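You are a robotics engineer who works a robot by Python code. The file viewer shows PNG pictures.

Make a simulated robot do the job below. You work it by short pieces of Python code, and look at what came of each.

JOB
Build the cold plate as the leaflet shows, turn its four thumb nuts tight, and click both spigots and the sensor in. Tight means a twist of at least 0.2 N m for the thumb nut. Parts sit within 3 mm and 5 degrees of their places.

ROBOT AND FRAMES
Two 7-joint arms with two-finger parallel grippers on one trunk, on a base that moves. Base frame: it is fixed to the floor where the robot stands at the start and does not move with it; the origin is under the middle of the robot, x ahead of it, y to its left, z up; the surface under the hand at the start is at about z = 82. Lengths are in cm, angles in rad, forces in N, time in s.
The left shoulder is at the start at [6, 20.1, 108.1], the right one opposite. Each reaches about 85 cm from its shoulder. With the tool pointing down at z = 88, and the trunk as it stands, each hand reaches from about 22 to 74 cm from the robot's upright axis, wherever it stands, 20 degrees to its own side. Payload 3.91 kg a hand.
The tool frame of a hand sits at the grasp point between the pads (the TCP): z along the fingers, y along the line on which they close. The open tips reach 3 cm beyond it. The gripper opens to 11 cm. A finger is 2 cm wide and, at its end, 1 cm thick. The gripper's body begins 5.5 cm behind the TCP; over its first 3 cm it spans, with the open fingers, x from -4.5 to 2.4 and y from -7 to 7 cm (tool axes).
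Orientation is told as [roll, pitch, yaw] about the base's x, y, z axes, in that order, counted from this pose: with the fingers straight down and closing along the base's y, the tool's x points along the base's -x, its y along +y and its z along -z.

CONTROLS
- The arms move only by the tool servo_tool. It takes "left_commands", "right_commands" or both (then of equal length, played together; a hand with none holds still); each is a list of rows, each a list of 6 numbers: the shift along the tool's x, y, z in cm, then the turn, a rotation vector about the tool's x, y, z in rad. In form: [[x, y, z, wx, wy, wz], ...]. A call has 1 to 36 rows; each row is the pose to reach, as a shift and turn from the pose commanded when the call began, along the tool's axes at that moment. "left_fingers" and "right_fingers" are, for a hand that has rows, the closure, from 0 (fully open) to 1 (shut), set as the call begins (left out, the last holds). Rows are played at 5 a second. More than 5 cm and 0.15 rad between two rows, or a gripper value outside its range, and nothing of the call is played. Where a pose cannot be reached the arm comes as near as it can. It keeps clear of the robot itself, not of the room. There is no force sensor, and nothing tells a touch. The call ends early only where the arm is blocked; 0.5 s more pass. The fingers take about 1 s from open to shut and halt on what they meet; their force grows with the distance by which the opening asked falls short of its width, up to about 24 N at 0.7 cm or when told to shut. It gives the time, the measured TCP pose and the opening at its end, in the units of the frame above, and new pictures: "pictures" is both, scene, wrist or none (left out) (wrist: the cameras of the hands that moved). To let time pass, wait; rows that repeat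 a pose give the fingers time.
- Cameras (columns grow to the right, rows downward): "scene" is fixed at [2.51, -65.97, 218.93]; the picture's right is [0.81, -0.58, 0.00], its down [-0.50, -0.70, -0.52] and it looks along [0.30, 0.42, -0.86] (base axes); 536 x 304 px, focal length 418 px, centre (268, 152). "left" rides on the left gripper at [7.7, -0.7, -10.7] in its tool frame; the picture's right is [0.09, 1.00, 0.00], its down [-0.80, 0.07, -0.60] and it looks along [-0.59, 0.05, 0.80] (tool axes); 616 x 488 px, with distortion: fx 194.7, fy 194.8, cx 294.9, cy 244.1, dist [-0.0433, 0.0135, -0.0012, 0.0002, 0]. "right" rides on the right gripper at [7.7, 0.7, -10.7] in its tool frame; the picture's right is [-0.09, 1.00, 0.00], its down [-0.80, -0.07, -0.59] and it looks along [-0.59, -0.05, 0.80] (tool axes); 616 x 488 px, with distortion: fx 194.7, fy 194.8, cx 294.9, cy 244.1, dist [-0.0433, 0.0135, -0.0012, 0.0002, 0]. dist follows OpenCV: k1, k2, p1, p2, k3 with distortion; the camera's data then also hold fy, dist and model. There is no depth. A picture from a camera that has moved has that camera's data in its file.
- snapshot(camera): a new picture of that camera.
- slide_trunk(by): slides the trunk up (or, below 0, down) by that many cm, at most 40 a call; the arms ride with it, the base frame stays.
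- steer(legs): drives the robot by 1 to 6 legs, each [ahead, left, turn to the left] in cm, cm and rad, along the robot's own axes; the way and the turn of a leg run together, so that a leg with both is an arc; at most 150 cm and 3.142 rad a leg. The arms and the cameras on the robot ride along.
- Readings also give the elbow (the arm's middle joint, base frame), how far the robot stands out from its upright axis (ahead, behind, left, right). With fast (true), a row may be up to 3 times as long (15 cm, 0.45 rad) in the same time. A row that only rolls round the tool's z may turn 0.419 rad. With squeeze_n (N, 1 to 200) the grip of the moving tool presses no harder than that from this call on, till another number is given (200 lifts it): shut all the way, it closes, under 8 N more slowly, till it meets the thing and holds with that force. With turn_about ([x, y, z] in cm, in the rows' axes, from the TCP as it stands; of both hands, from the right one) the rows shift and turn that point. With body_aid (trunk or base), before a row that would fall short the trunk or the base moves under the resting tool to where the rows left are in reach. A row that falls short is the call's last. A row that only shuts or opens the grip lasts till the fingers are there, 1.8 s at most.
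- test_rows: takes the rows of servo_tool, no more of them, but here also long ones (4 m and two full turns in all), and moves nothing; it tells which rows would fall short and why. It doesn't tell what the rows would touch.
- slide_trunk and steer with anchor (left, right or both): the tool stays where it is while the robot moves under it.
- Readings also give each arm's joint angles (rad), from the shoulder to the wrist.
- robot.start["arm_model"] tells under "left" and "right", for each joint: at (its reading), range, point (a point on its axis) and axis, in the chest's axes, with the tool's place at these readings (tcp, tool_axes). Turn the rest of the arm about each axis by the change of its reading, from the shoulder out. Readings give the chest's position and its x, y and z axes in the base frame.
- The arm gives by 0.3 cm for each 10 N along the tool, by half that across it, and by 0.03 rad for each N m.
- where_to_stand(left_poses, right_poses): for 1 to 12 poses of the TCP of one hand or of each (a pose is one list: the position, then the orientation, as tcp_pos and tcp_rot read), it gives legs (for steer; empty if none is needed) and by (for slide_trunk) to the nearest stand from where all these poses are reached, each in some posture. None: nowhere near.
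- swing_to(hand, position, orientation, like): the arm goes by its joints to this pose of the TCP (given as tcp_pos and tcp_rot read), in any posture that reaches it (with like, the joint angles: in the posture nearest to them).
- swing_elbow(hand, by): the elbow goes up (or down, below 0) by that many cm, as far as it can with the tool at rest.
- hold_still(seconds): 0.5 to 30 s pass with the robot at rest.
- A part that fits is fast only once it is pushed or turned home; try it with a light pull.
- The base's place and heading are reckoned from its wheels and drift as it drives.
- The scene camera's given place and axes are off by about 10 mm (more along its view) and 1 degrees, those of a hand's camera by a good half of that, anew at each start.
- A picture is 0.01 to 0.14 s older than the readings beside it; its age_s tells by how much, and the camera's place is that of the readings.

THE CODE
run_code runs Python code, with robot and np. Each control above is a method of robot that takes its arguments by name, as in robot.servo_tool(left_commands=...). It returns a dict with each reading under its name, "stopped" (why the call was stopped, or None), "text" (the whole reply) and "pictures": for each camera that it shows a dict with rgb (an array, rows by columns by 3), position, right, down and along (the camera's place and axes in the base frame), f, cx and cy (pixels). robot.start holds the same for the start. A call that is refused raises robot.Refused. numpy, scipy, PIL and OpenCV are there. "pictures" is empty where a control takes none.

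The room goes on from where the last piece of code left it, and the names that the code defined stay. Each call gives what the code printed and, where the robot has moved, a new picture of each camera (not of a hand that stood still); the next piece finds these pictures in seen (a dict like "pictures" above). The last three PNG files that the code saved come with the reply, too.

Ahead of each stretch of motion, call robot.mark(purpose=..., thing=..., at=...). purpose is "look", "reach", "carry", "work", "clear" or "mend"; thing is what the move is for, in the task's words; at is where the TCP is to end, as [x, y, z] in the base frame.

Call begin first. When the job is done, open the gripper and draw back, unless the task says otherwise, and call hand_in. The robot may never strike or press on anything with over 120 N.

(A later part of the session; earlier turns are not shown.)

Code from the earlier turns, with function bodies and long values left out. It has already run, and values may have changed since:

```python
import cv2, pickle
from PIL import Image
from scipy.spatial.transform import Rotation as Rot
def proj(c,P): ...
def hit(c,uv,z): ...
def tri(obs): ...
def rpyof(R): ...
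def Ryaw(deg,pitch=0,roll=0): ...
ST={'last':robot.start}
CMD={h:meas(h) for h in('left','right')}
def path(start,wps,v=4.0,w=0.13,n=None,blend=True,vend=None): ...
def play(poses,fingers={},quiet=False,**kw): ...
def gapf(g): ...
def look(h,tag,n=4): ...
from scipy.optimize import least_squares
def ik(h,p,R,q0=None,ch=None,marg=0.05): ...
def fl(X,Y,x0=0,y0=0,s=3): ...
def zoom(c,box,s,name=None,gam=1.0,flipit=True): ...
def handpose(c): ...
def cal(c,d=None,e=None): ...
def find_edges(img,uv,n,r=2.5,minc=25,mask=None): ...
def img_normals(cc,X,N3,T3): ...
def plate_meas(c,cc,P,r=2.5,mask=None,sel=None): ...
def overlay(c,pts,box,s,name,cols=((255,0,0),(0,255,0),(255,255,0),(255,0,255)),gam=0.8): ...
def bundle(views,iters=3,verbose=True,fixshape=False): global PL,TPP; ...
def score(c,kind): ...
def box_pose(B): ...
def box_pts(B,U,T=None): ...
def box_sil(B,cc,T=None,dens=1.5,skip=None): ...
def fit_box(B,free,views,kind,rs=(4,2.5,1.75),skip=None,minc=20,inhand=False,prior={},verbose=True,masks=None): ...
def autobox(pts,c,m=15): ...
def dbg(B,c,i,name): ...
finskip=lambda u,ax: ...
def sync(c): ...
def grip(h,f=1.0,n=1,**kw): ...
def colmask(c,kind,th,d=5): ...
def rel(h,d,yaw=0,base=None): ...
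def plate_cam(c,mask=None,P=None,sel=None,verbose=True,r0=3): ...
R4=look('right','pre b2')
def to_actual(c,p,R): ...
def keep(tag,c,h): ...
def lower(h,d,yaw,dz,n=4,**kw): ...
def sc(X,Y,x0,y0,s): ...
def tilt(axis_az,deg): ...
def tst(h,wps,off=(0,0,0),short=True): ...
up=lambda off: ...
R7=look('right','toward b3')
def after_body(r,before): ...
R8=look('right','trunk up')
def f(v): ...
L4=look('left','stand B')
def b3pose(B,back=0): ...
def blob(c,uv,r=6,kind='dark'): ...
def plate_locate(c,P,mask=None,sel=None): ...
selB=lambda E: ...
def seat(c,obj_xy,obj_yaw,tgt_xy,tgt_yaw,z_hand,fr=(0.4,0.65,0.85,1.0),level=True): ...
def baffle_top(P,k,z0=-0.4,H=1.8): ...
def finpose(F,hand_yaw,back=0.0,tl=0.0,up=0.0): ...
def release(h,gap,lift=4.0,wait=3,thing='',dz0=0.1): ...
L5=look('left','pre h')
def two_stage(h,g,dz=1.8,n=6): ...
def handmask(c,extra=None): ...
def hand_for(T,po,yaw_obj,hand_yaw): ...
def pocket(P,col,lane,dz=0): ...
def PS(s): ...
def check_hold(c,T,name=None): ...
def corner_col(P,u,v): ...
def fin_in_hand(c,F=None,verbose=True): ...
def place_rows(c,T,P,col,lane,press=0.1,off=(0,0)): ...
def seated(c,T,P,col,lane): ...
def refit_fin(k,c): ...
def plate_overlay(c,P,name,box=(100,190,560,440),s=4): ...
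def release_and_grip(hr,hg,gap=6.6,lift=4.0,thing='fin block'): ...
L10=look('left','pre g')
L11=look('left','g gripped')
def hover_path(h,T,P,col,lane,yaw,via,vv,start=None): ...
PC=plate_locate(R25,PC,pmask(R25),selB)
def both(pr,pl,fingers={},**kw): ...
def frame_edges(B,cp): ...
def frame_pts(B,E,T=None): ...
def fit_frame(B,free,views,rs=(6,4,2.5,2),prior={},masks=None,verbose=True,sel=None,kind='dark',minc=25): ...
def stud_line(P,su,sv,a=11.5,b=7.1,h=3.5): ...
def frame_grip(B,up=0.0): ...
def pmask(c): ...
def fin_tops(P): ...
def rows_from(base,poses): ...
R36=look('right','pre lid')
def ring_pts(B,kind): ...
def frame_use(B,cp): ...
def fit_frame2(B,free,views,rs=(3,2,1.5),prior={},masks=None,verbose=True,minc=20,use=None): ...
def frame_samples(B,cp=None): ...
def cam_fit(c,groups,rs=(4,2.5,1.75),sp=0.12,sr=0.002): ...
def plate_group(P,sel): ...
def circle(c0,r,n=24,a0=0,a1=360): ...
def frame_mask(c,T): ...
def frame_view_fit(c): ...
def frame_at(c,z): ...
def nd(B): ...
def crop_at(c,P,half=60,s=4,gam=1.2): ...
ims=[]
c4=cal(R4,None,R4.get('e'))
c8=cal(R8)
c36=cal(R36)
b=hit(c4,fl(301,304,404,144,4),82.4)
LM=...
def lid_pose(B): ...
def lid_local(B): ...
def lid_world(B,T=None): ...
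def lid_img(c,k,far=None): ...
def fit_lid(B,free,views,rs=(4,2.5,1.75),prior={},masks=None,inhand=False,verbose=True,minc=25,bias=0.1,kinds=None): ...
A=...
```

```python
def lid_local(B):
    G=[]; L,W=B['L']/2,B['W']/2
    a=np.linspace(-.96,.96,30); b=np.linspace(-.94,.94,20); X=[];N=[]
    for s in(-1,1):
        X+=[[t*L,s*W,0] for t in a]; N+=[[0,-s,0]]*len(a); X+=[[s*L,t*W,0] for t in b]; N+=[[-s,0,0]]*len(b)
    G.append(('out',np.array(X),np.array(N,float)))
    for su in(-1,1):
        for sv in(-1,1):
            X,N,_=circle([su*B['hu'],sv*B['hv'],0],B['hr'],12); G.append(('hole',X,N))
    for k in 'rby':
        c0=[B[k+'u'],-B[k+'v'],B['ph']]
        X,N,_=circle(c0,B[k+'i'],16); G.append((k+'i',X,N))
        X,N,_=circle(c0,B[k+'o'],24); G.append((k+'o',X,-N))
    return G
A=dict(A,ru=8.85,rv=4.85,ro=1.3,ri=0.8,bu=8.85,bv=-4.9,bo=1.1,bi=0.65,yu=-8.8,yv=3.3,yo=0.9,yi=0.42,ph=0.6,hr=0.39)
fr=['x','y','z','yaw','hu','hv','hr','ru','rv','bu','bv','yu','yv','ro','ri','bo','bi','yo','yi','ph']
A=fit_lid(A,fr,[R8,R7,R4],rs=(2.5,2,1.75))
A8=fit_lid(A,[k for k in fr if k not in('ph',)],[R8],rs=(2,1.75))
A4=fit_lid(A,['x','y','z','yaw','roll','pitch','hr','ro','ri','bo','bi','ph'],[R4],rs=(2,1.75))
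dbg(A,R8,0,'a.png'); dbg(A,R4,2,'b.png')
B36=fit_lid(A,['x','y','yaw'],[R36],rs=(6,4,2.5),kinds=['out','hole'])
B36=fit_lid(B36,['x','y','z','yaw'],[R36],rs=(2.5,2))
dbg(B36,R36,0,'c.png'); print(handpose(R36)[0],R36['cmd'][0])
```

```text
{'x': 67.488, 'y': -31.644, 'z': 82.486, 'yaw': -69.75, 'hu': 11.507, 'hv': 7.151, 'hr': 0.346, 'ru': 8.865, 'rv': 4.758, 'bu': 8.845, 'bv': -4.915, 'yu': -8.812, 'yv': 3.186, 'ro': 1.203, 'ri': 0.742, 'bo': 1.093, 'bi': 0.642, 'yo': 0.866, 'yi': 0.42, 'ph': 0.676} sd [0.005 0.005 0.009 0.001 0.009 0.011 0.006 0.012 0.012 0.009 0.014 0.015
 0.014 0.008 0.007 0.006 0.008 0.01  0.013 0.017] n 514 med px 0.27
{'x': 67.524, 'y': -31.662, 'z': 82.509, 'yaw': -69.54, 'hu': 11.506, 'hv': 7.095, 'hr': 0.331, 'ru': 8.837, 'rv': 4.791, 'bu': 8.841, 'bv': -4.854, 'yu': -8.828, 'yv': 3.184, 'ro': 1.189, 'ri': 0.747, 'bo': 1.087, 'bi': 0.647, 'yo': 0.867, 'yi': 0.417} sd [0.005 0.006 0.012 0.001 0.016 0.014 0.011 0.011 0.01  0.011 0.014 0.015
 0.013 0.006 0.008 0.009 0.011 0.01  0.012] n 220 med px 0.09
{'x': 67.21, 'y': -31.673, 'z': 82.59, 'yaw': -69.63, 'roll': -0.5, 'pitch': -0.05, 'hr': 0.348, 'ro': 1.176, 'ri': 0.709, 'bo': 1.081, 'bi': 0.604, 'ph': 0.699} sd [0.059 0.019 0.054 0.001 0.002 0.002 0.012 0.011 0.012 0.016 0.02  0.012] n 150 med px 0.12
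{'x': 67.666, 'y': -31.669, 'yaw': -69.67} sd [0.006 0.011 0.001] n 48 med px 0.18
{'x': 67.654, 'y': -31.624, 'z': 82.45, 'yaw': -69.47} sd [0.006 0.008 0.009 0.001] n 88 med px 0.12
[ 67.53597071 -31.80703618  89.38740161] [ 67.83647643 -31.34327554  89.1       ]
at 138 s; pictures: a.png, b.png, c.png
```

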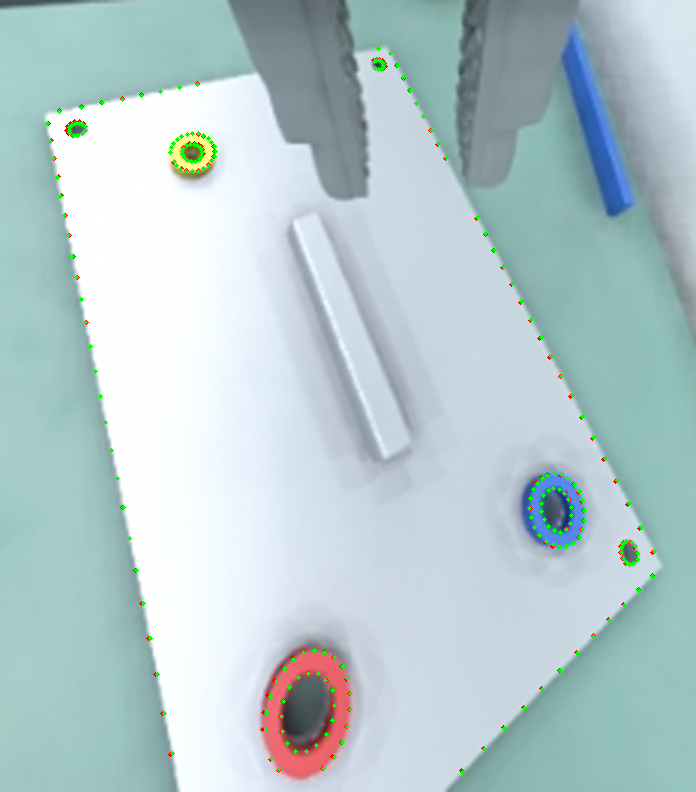

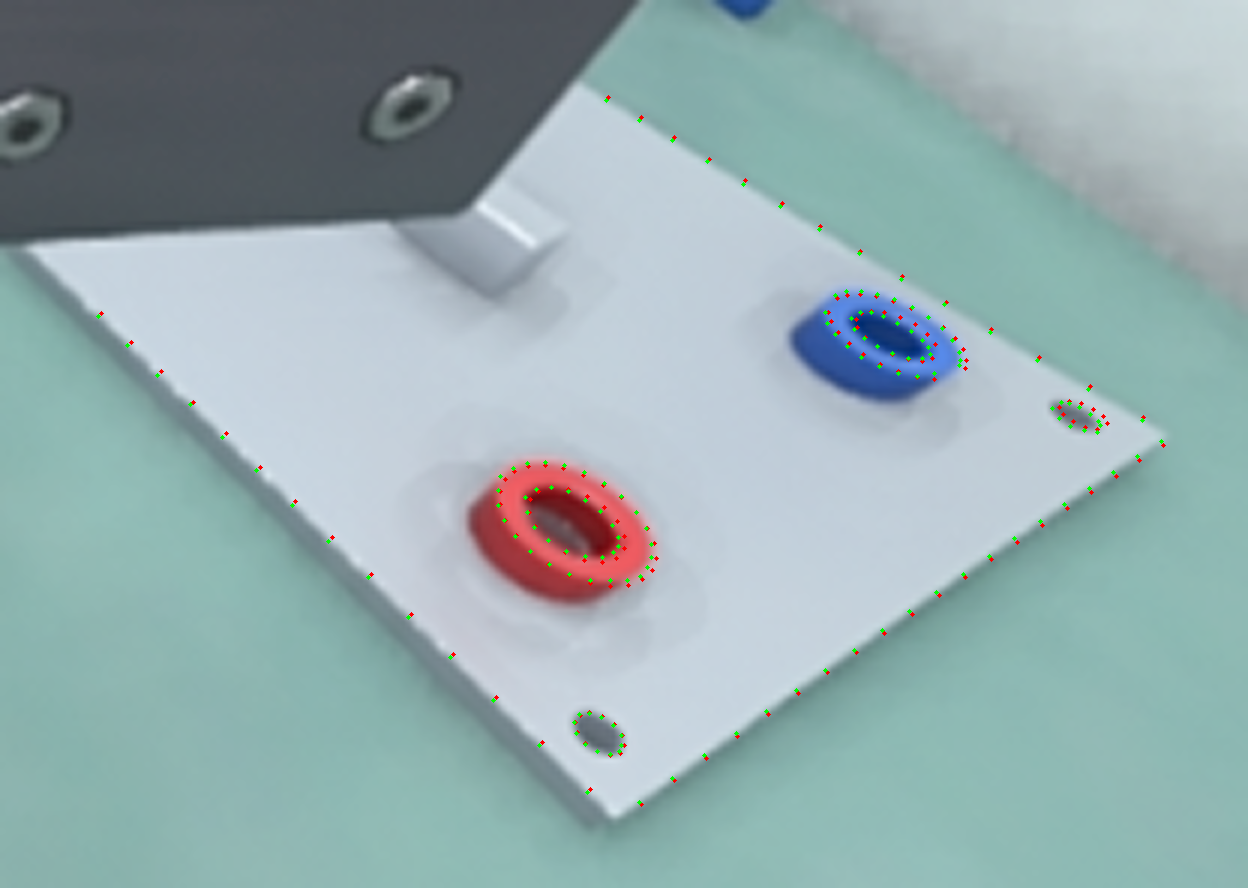

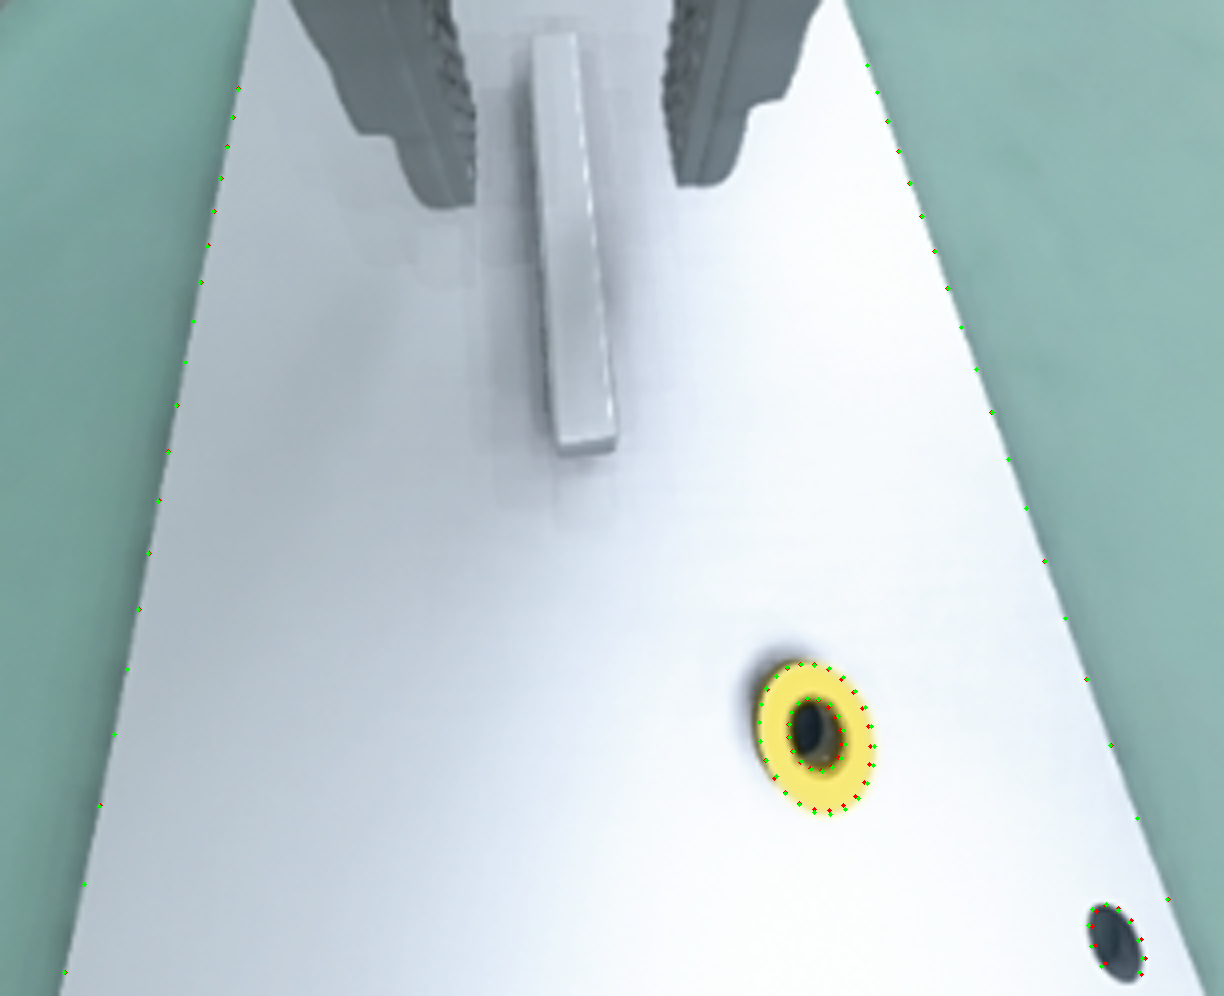

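```python
LM=dict(A,hu=11.5,hv=7.1,hr=0.345,ru=8.84,rv=4.81,bu=8.84,bv=-4.83,yu=-8.83,yv=3.2,ro=1.185,ri=0.735,bo=1.085,bi=0.635,yo=0.867,yi=0.418,ph=0.69); LM.pop('_dbg')
B36=fit_lid(dict(LM,x=B36['x'],y=B36['y'],z=B36['z'],yaw=B36['yaw']),['x','y','z','yaw'],[R36],rs=(2,1.75))
P0,R0_=lid_pose(B36)
for uv in((262,333),(336,331),(303,1044),(407,1035)):
    print(np.round(R0_.T@(hit(c36,fl(*uv,270,200,7),B36['z']+1.4)-P0),2))
gR=to_actual(R36,[B36['x'],B36['y'],85.8],Ryaw(np.degrees(B36['yaw'])))
print(gR[0],np.degrees(rpyof(gR[1])))
print(tst('right',[gR,(gR[0]+[-1,0.3,4],gR[1]),(gR[0]+[-4,2,8.5],gR[1])]))
for yaw in (-30,0,30,45): print(yaw,tst('left',[(CMD['left'][0]+[0,0,6],CMD['left'][1]),([54.3,62.7,89],Ryaw(yaw)),([54.3,62.7,84.7],Ryaw(yaw))]))
print(ST['last']['left_joint angles'])
ims=[]
for n in ['L4','L5','L6','L10','L11','L2']:
    im,o,xy=crop_at(globals()[n],[54.3,62.7,82.5],30,6); im=im.copy(); cv2.putText(im,n,(5,20),0,0.7,(255,0,0),2); ims.append(im); print(n,o,xy)
Image.fromarray(np.vstack([np.hstack(ims[i:i+3]) for i in(0,3)])).save('a.png')
zoom(R36,(540,250,610,310),14,'b.png',0.6)
```

```text
{'x': 67.658, 'y': -31.633, 'z': 82.453, 'yaw': -69.47} sd [0.005 0.008 0.009 0.001] n 88 med px 0.11
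[4.53 0.45 1.4 ]
[ 4.46 -0.58  1.4 ]
[-4.39  0.52  1.4 ]
[-4.41 -0.55  1.4 ]
[ 67.95839799 -31.16873944  85.51259839] [  0.12707896  -0.17996848 -69.34728172]
every row is in reach
-30 every row is in reach
0 every row is in reach
30 every row is in reach
45 every row is in reach
[-0.417, 0.689, 0.098, 2.405, -1.066, 0.429, -0.017]
L4 (309, 318) (340, 349)
L5 (238, 428) (268, 463)
L6 (220, 428) (251, 498)
L10 (204, 344) (235, 374)
L11 (187, 341) (218, 372)
L2 (242, 245) (272, 276)
at 138 s; pictures: scene, a.png, b.png
```

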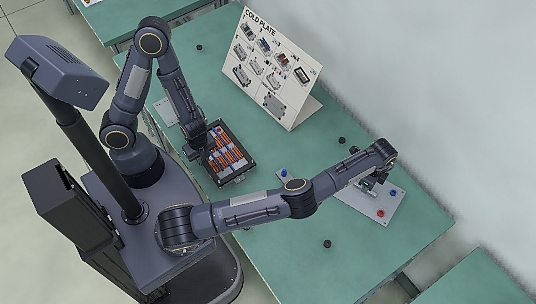

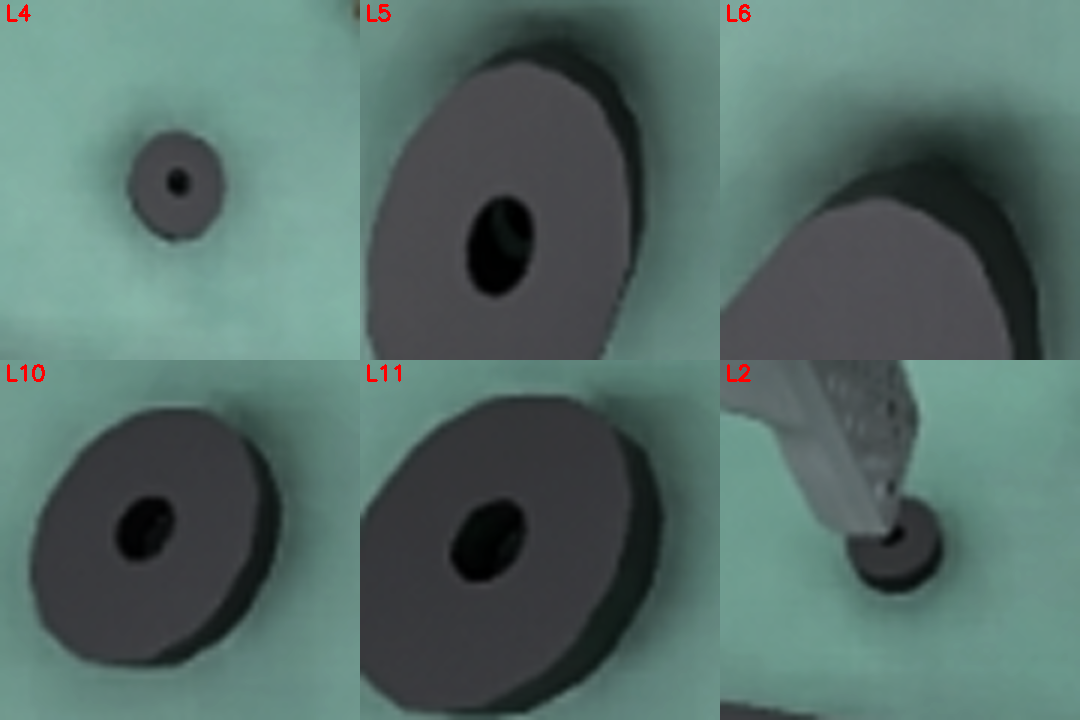

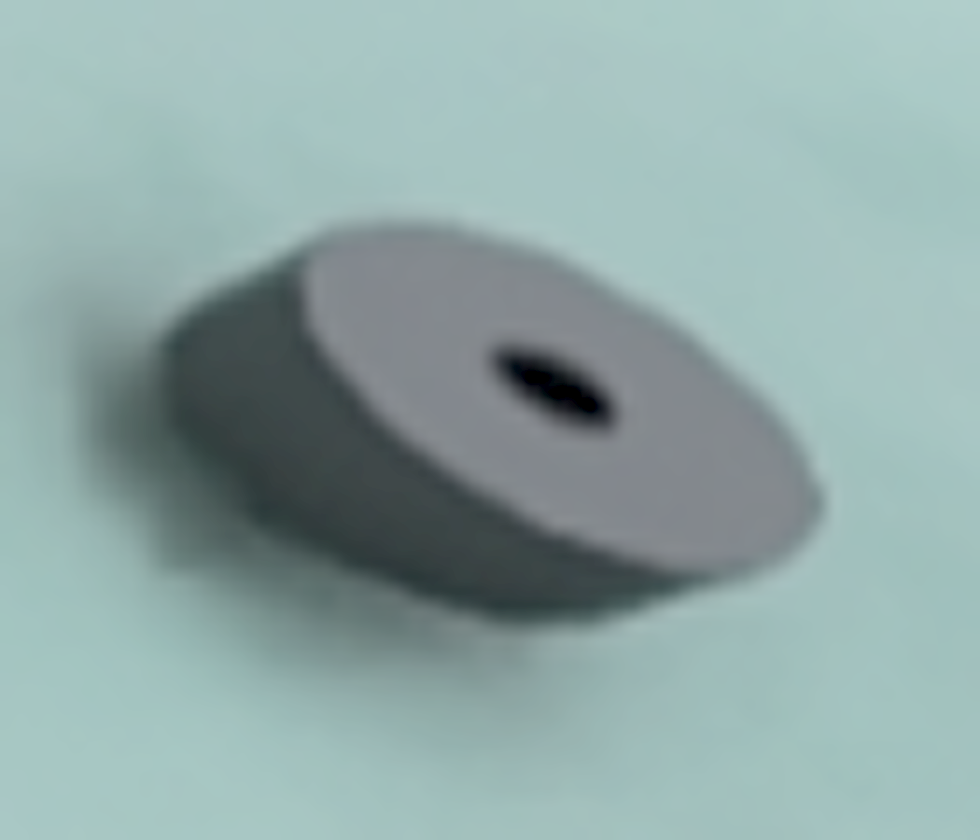

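```python
robot.mark(purpose='clear',thing='frame',at=(CMD['left'][0]+[0,0,5]).tolist())
pl=[rel('left',[0,0,0.1*(i+1)/3]) for i in range(3)]+[rel('left',[0,0,5*k]) for k in(0.12,0.4,0.75,1.0)]
pr=path(CMD['right'],[(gR[0]+[0,0,1.5],gR[1]),gR],v=[1.0,0.7],n=7)
r=both(pr,pl,{'left':gapf(2.9)})
R37=look('right','at lid rib'); L24=look('left','frame released')
B37=fit_lid(B36,['x','y','z','yaw'],[R37],rs=(4,2.5,1.75)); print(handpose(R37)[0])
zoom(R37,(150,180,470,420),4,'a.png',1.0); zoom(L24,(0,180,616,488),2,'b.png',0.7)
```

```text
right pos [ 67.42 -31.7   85.82] rpy° [  0.    0.1 -69.7] gap 3.5 err [-0.54 -0.53  0.31] [ 0.004  0.004 -0.007] q [ 0.36  1.32  0.6   0.47 -0.93  1.4   1.18]
left pos [26.16 11.08 91.52] rpy° [  0.2   0.2 -90. ] gap 2.9 err [-0.13  0.03  0.41] [-0.003 -0.001  0.   ] q [-0.32  0.51  0.28  2.4  -0.81  0.61 -0.24]
t 140.4 chest [0.09, 3.09, 108.14] stopped None
{'x': 67.644, 'y': -31.512, 'z': 82.381, 'yaw': -69.5} sd [0.005 0.007 0.007 0.001] n 73 med px 0.15
[ 67.5767089  -31.54560062  85.76726449]
at 140 s; pictures: scene, right, left, a.png, b.png
```

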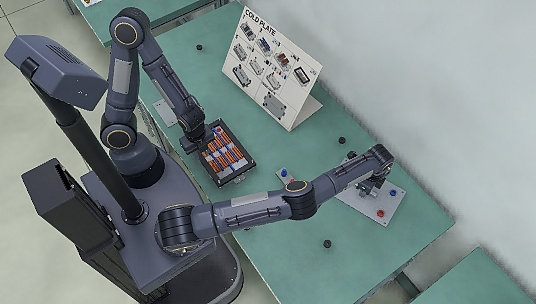

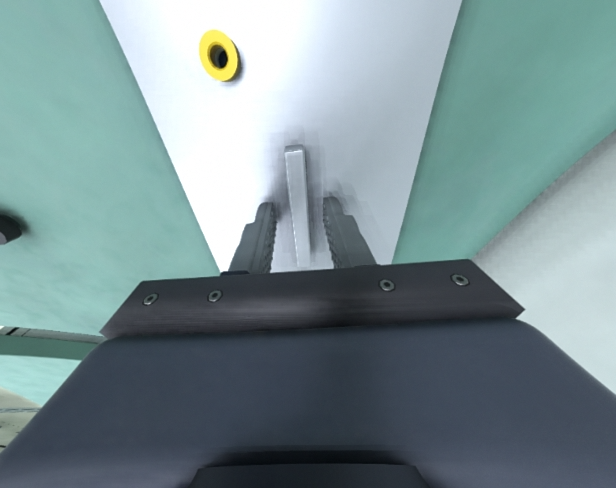

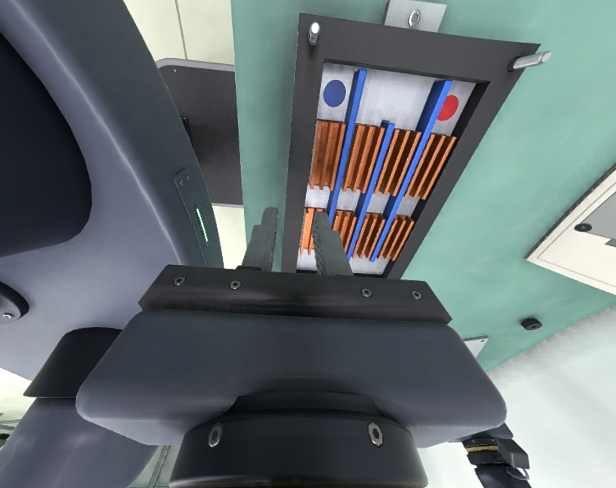

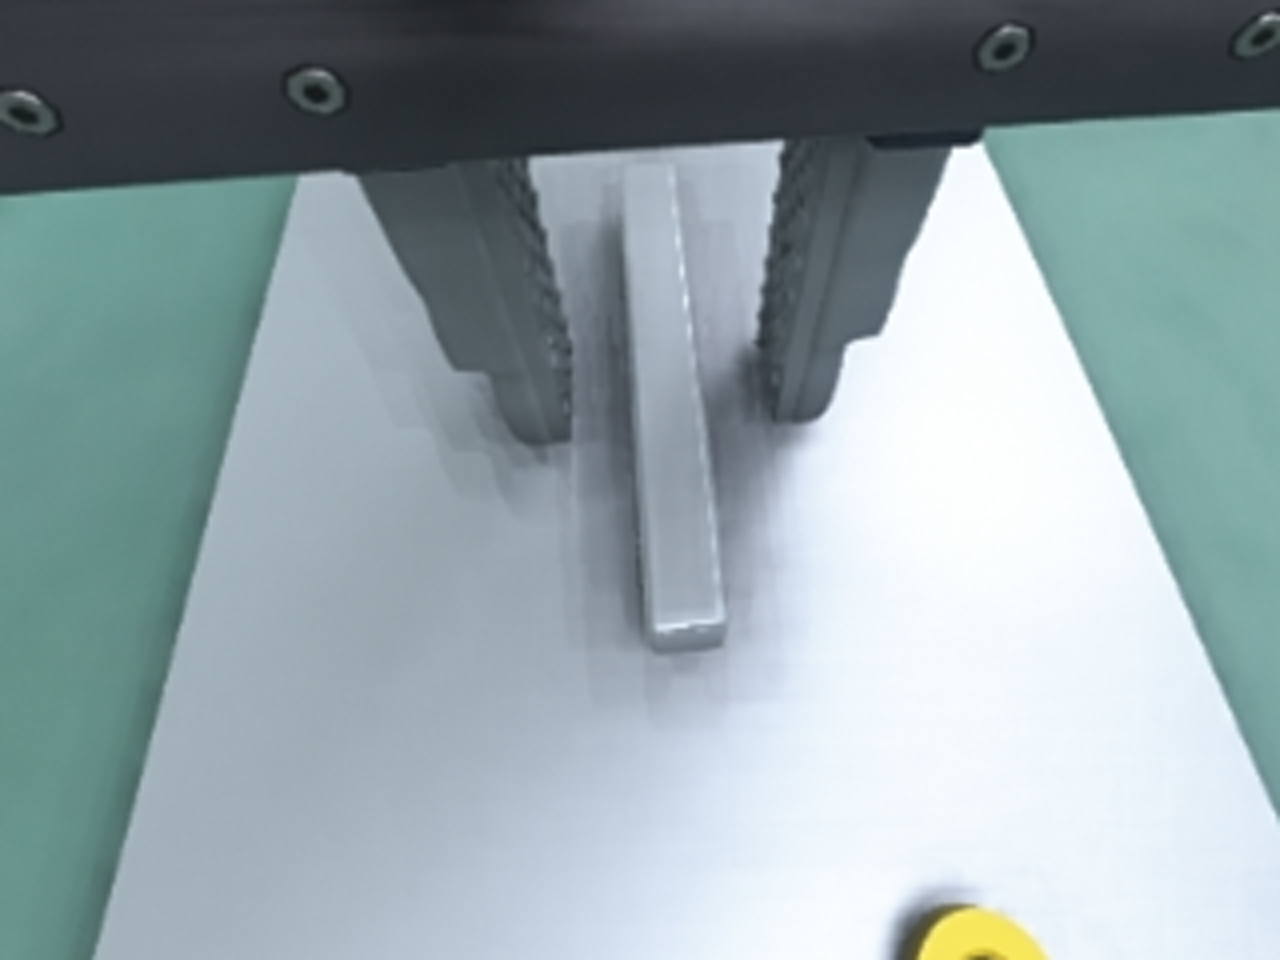

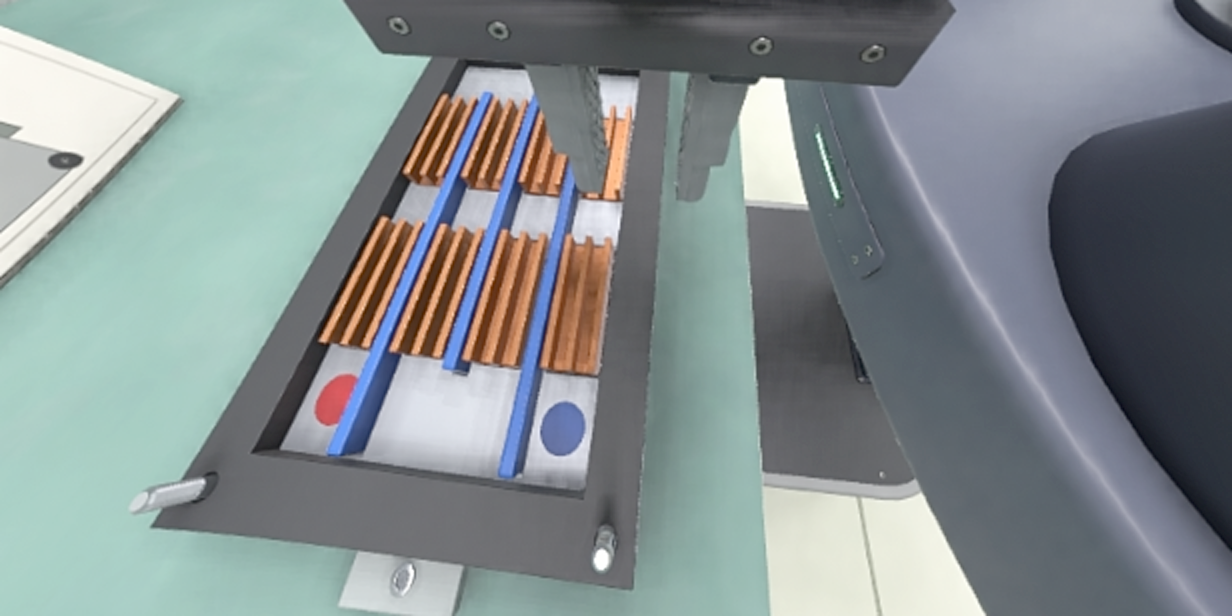

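```python
n4=np.array([54.3,62.7])
pl=path(CMD['left'],[(np.r_[n4+[0.05,-0.1],88.3],Ryaw(-80))],v=4.2)
g0=rel('right',[0.05,0.02,-0.12])
pr=[g0]*6+path(g0,[(g0[0]+[-0.3,0.1,2.5],g0[1]),(g0[0]+[-4,2.5,8.3],g0[1])],v=[0.8,1.6])
print(len(pl),len(pr), ik('left',*pl[-1]))
robot.mark(purpose='carry',thing='lid (right hand), thumb nut (left hand)',at=pr[-1][0].tolist())
r=both(pr,pl,{'right':1,'left':gapf(4.6)})
R38=look('right','lid lifted'); L25=look('left','pre nut4')
zoom(R38,(0,180,616,488),2,'a.png',1.0); zoom(L25,(200,200,440,400),5,'b.png',0.7)
```

```text
16 16 (array([ 0.74790014,  1.08788929,  0.37144742,  0.56666022, -0.63101218,
        1.34039966, -1.90656432]), np.float64(0.0004256854693050895))
right pos [ 63.58 -29.03  93.82] rpy° [ -0.1   0.2 -69.7] gap 1.17 err [-0.43 -0.38  0.13] [ 0.005  0.006 -0.007] q [ 0.41  1.06  0.66  0.86 -0.93  1.41  1.36]
left pos [54.13 62.8  88.59] rpy° [  0.1   0.1 -79.6] gap 4.61 err [-0.22  0.2   0.29] [ 0.001 -0.002  0.006] q [ 0.71  1.05  0.21  0.59 -0.48  1.31 -1.94]
t 144.8 chest [0.07, 3.22, 108.04] stopped None
at 145 s; pictures: scene, right, left, a.png, b.png
```

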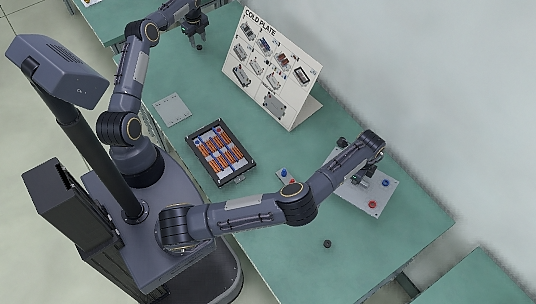

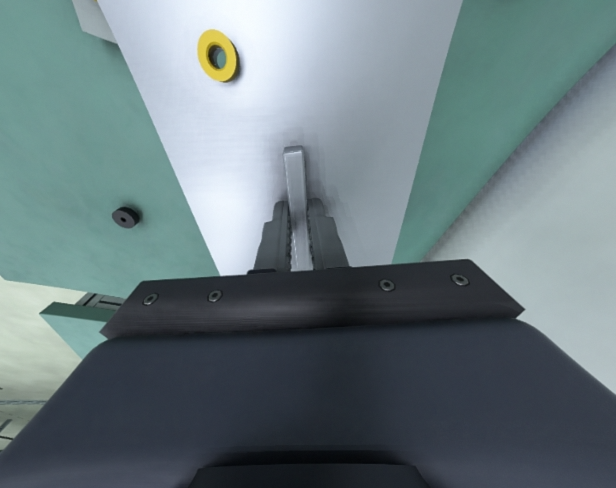

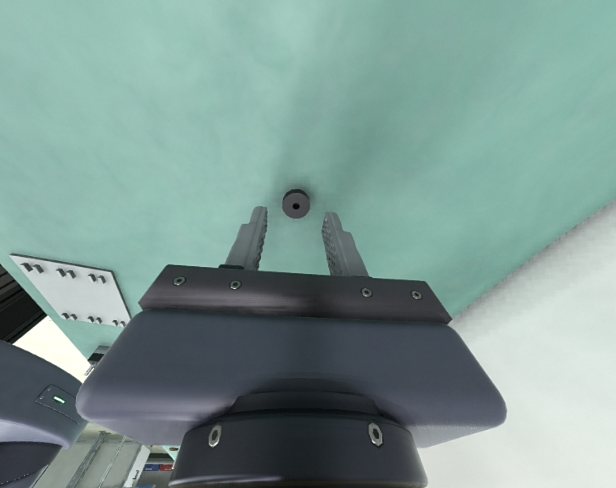

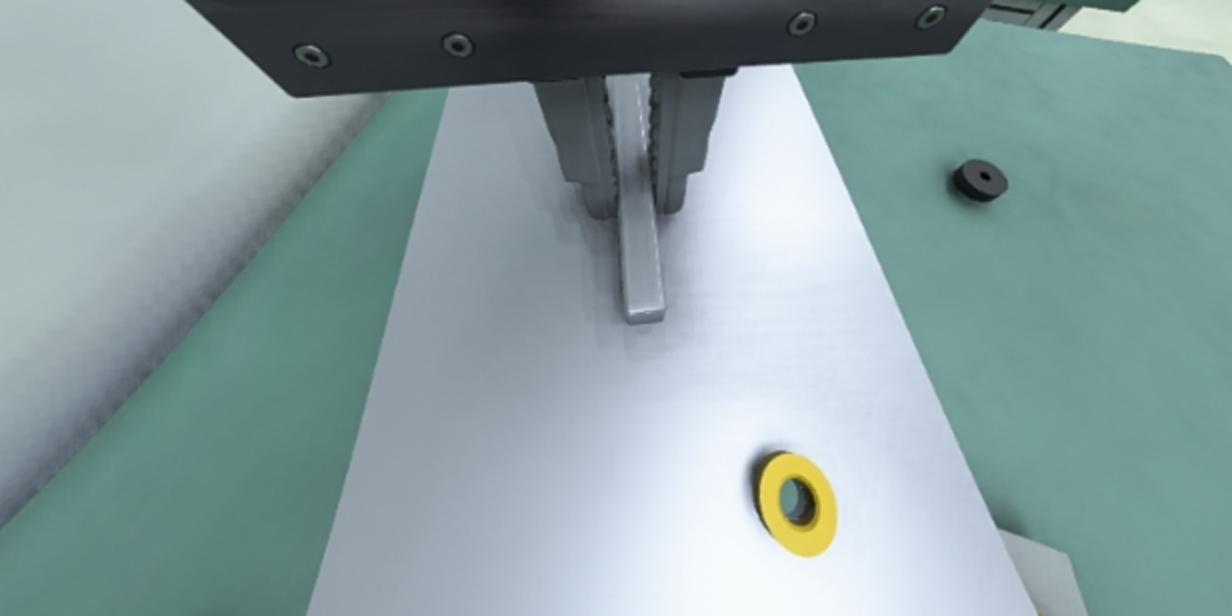

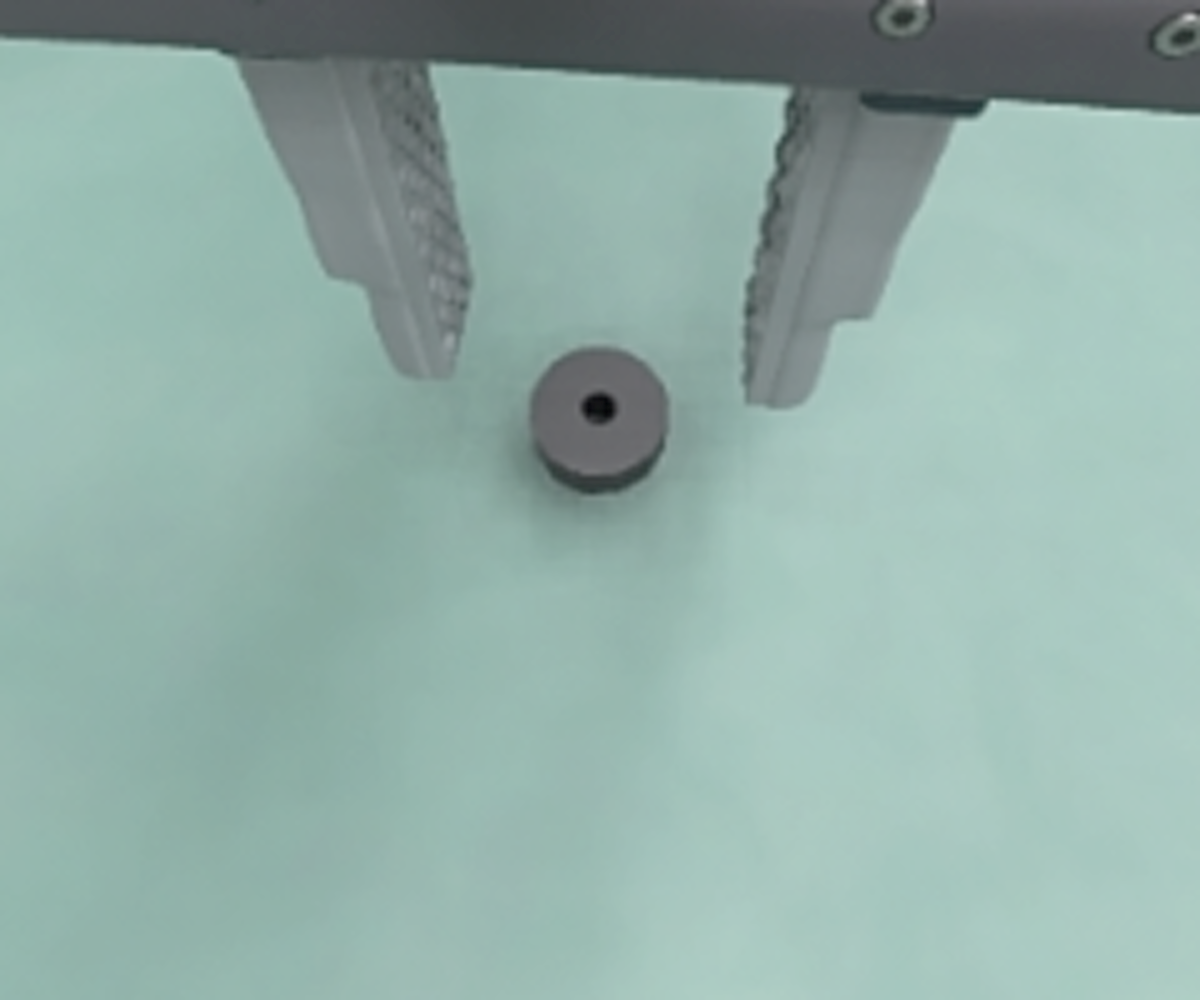

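```python
def fit_cyl(B,free,views,rs=(3,2,1.5),prior={},masks=None,verbose=True,minc=10,bg='green',parts=('far','near','hole','bot')):
    B=dict(B);B0=dict(B); ccs=[cal(c,None,c.get('e')) for c in views]
    def G(b):
        R=Rot.from_euler('xy',[b.get('roll',0),b.get('pitch',0)]).as_matrix(); p=np.array([b['x'],b['y'],b['z']]); o={}
        for k,(dz,r_,n) in dict(top=(0,b['R'],48),hole=(0,b['hr'],16),bot=(-b['h'],b['R'],48)).items():
            X,N,T=circle([0,0,dz],r_,n); o[k]=(p+X@R.T,N@R.T,T@R.T)
        return o
    for r in rs:
        ms=[]; g=G(B)
        for j,(c,cc) in enumerate(zip(views,ccs)):
            a=c['rgb'].astype(float); lum=a.mean(2); m=handmask(c)
            if masks: m=m&masks[j]
            for k in parts:
                key={'far':'top','near':'top'}.get(k,k); X,N,T=g[key]; v=cc['position']-X; v/=np.linalg.norm(v,axis=1,keepdims=True); d=(v*N).sum(1)
                uv,n=img_normals(cc,X,N,T); side=np.linalg.norm(proj(cc,g['top'][0])-proj(cc,g['bot'][0]),axis=1).mean()
                if k=='far': sel=d<0.02; img=a[...,1]
                elif k=='near': sel=(d>0.2)&(side>2.5); img=-a[...,2]
                elif k=='bot': sel=d>0.15; img=a[...,1]
                else: sel=d<9; img=lum
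                M,ok=find_edges(img,uv,n,r if k in('far','bot') else min(r,2),minc,m); ok&=sel
                if ok.any(): ms.append((j,key,np.where(ok)[0],M[ok],n[ok]))
        def f(x):
            g=G(dict(B,**dict(zip(free,x))))
            return np.concatenate([((proj(ccs[j],g[k][0][i])-M)*n).sum(1)/0.3 for j,k,i,M,n in ms]+[[(x[i]-B0.get(k,0))/prior.get(k,2.0) for i,k in enumerate(free)]])
        s=least_squares(f,[B.get(k,0) for k in free],loss='cauchy',f_scale=max(1,r-1)); B.update(zip(free,map(float,s.x)))
    sd=np.sqrt(np.diag(np.linalg.inv(s.jac.T@s.jac)))
    if verbose: print({k:(round(float(np.degrees(B[k])),2) if k in('roll','pitch') else round(B[k],3)) for k in free},'sd',np.round(sd,3),'n',sum(len(m[2]) for m in ms),'med px %.2f'%(0.3*np.median(abs(s.fun))))
    g=G(B); B['_dbg']=[(np.concatenate([proj(ccs[j],g[k][0][i]) for jj,k,i,M,n in ms if jj==j]),np.concatenate([M for jj,k,i,M,n in ms if jj==j])) for j in range(len(views))]
    return B
def holepx(c,X,Y,x0,y0,s): return blob(c,fl(X,Y,x0,y0,s),5)
o=[(cal(L4),fl(178,181,309,318,6)),(cal(L5),fl(500-360,245,238,428,6)),(cal(L10),fl(146,528-360,204,344,6)),(cal(L11),fl(488-360,541-360,187,341,6))]
p,e=tri(o); print(p,e)
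NB=dict(x=p[0],y=p[1],z=p[2],R=1.35,hr=0.3,h=1.0)
for c in(L4,L5,L10,L11):
    q=hit(cal(c),[u for cc,u in o if np.allclose(cc['position'],cal(c)['position'])][0],p[2])
    N_=fit_cyl(dict(NB,x=q[0],y=q[1]),['x','y','R','hr','h'],[c],rs=(5,3,2,1.5),prior=dict(h=0.3))
q=hit(cal(L25),fl(599,408,200,200,5),p[2])
N4=fit_cyl(dict(NB,x=q[0],y=q[1]),['x','y','R','hr','h'],[L25]); dbg(N4,L25,0,'a.png')
o=[(cal(R36),fl(555,388,540,250,14)),(cal(R38),fl(985,175,0,180,2))]; p2,e=tri(o); print(p2,e)
q=hit(cal(R36),o[0][1],p[2]); N2=fit_cyl(dict(NB,x=q[0],y=q[1]),['x','y','R','hr','h'],[R36]); dbg(N2,R36,0,'b.png')
hp=handpose(R38); hp7=handpose(R37); P0,R0_=lid_pose(B37)
pin=hp7[1].T@(P0-hp7[0]); Rin=hp7[1].T@R0_
def lid_from(p,R,B=None):
    a=Rot.from_matrix(R).as_euler('xyz'); return dict(B or LM,x=p[0],y=p[1],z=p[2],roll=a[0],pitch=a[1],yaw=a[2])
B38=fit_lid(lid_from(hp[0]+hp[1]@pin,hp[1]@Rin),['x','y','z','yaw','roll','pitch'],[R38],rs=(4,2.5,1.75),prior=dict(roll=0.01,pitch=0.01))
P0,R0_=lid_pose(B38); TLid=(hp[1].T@(P0-hp[0]),hp[1].T@R0_); print(pin,TLid[0],np.degrees(Rot.from_matrix(Rin.T@TLid[1]).as_rotvec()))
```

```text
[54.3105036  62.93371068 83.35117773] [array([-0.3,  0. ]), array([-0.4,  1.3]), array([ 0.6, -1.5]), array([0.5, 0.4])]
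{'x': 54.265, 'y': 62.998, 'R': 1.289, 'hr': 0.277, 'h': 1.0} sd [0.013 0.011 0.012 0.012 0.3  ] n 45 med px 0.04
{'x': 54.259, 'y': 62.945, 'R': 1.297, 'hr': 0.323, 'h': 1.025} sd [0.005 0.005 0.006 0.004 0.049] n 47 med px 0.08
{'x': 54.402, 'y': 62.903, 'R': 1.292, 'hr': 0.319, 'h': 0.967} sd [0.005 0.005 0.004 0.005 0.034] n 70 med px 0.10
{'x': 54.29, 'y': 62.898, 'R': 1.28, 'hr': 0.323, 'h': 0.974} sd [0.004 0.004 0.004 0.004 0.026] n 72 med px 0.12
{'x': 54.167, 'y': 62.961, 'R': 1.285, 'hr': 0.307, 'h': 0.959} sd [0.006 0.006 0.005 0.008 0.038] n 73 med px 0.07
[ 44.11512687 -39.49587817  83.21725644] [array([ 0. , -0.1]), array([-0. ,  0.1])]
{'x': 44.3, 'y': -39.403, 'R': 1.278, 'hr': 0.294, 'h': 1.065} sd [0.007 0.008 0.006 0.008 0.023] n 80 med px 0.11
{'x': 63.691, 'y': -29.084, 'z': 90.691, 'yaw': -69.68, 'roll': 0.01, 'pitch': -0.12} sd [0.009 0.008 0.009 0.001 0.002 0.001] n 74 med px 0.10
[2.14834860e-03 7.74402574e-02 3.38602166e+00] [-0.02728199  0.01535192  3.25453817] [ 0.04784011 -0.20593449 -0.18004577]
at 145 s; pictures: a.png, b.png
```

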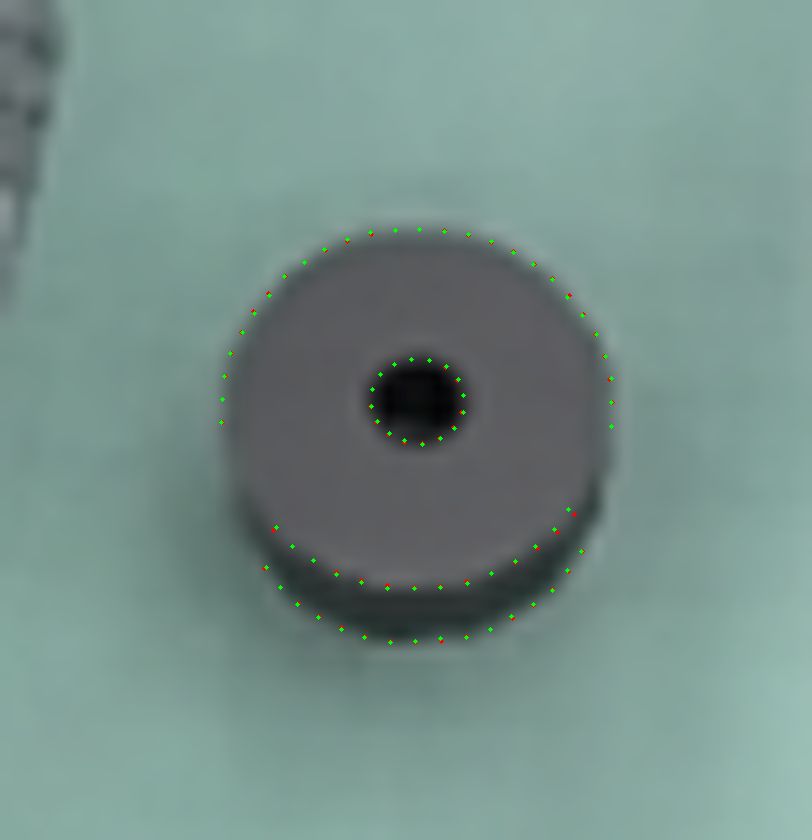

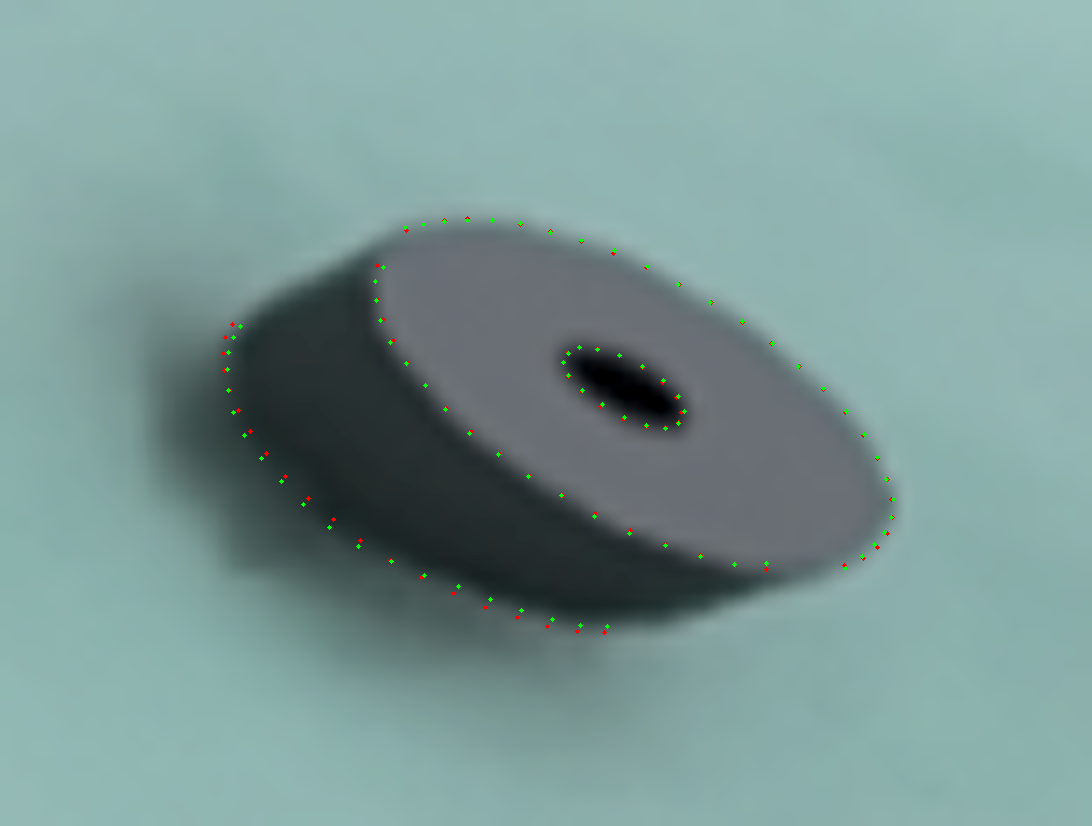

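```python
NUT=dict(R=1.29,hr=0.315,h=1.0)
N4=fit_cyl(dict(N4,**NUT,z=83.32),['x','y'],[L25])
gL=to_actual(L25,[N4['x'],N4['y'],N4['z']+2.0],Ryaw(-80)); print(gL[0])
robot.mark(purpose='reach',thing='thumb nut',at=[N4['x'],N4['y'],N4['z']+2.0])
r=play({'left':two_stage('left',gL,dz=1.5,n=5)})
L26=look('left','at nut4'); N4b=fit_cyl(N4,['x','y','z'],[L26],prior=dict(z=0.3)); hp=handpose(L26); print(hp[0], hp[1].T@(np.array([N4b['x'],N4b['y'],N4b['z']])-hp[0]))
zoom(L26,(240,220,400,340),7,'a.png',0.7)
```

```text
{'x': 54.173, 'y': 62.943} sd [0.006 0.006] n 73 med px 0.08
[54.44676884 62.73891935 85.0382492 ]
left pos [54.13 63.01 85.43] rpy° [  0.1   0.2 -80.2] gap 4.61 err [-0.32  0.27  0.39] [ 0.003 -0.001  0.001] q [ 0.72  1.11  0.2   0.57 -0.48  1.27 -1.95]
t 146.1 chest [0.07, 3.23, 108.04] stopped None
{'x': 54.174, 'y': 62.899, 'z': 83.191} sd [0.008 0.023 0.041] n 75 med px 0.09
[54.10889495 62.98206195 85.33555189] [-0.09751952  0.04925608  2.1445317 ]
at 146 s; pictures: scene, left, a.png
```

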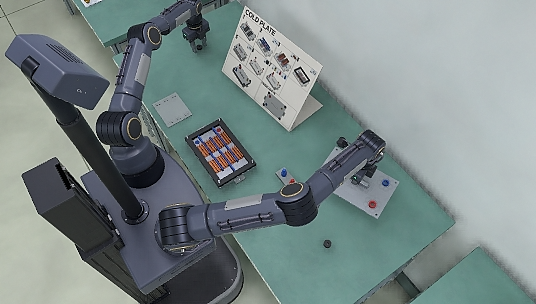

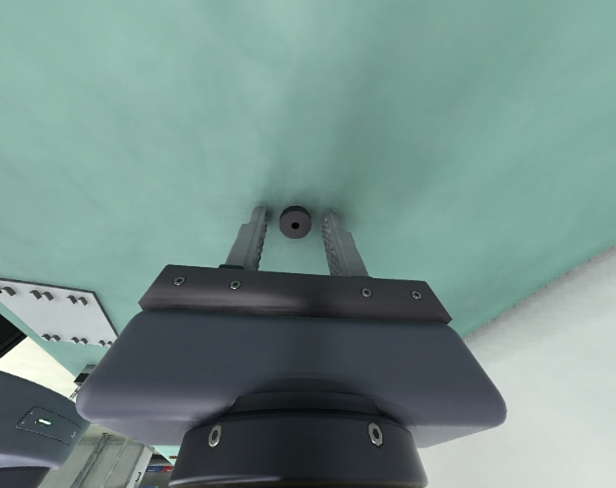

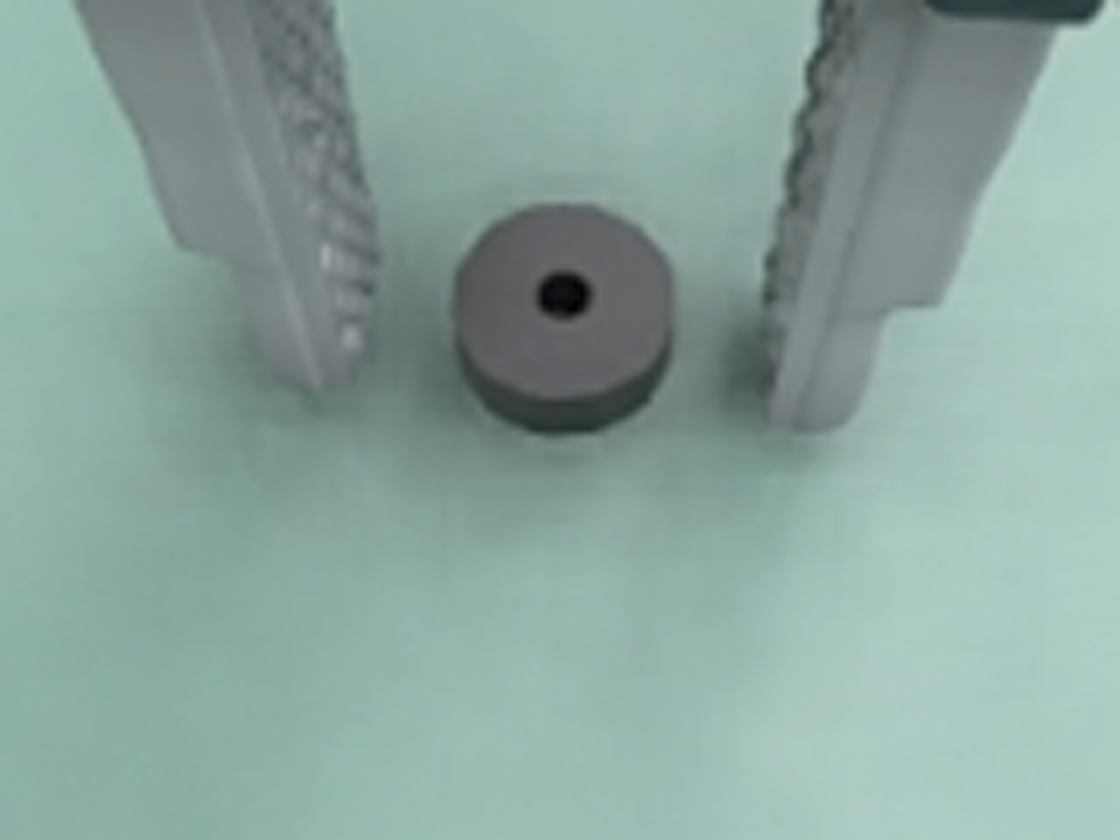

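```python
g0=(CMD['left'][0]+CMD['left'][1]@[-0.06,0.03,0.08],CMD['left'][1])
Robs=tilt(-90,15)@Ryaw(-90); print(np.round(Robs[:,2],2))
pl=[g0]*5+path(g0,[(g0[0]+[-0.5,-0.6,3.5],g0[1]),(np.array([42,44,93.0]),tilt(-90,8)@Ryaw(-86)),(np.array([33.4,29.8,93.8]),Robs)],v=[1.3,3.2,3.2])
Rl=Rot.from_euler('z',np.pi/2+PC['yaw']).as_matrix()
Rh=Rl@TLid[1].T; ph=np.array([PC['x'],PC['y'],87.95])-Rh@TLid[0]; print(ph,np.degrees(rpyof(Rh)))
ph=ph+[.25,.25,-.3]
pr=path(CMD['right'],[(np.array([37.0,7.2,93.7]),Rot.from_euler('z',-12,degrees=True).as_matrix()@Rh),(ph+[0,0,0.9],Rh),(ph,Rh)],v=[3,1.6,0.6],w=0.135)
print(len(pl),len(pr))
robot.mark(purpose='carry',thing='lid',at=ph.tolist())
r=both(pr,pl,{'left':1})
R39=look('right','lid hover'); L27=look('left','watch lid')
zoom(L27,(130,190,500,420),4,'a.png',0.7)
```

```text
[ 0.   -0.26 -0.97]
[33.45006644 11.24495137 91.20465704] [-8.89451727e-02  3.04129462e-01  9.00919745e+01]
22 26
right pos [33.4  11.28 91.33] rpy° [ 0.1  0.2 89.7] gap 1.17 err [-0.3  -0.21  0.43] [ 0.002  0.003 -0.007] q [-0.08  1.2   1.    1.84 -1.25  1.3   0.14]
left pos [33.27 29.93 94.  ] rpy° [  0.  -15.2 -90. ] gap 2.35 err [-0.13  0.13  0.2 ] [-0.003  0.    -0.   ] q [ 0.69  0.26  0.42  2.17 -0.28  0.73 -1.65]
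t 152.3 chest [0.03, 3.34, 107.99] stopped None
at 152 s; pictures: scene, right, left, a.png
```

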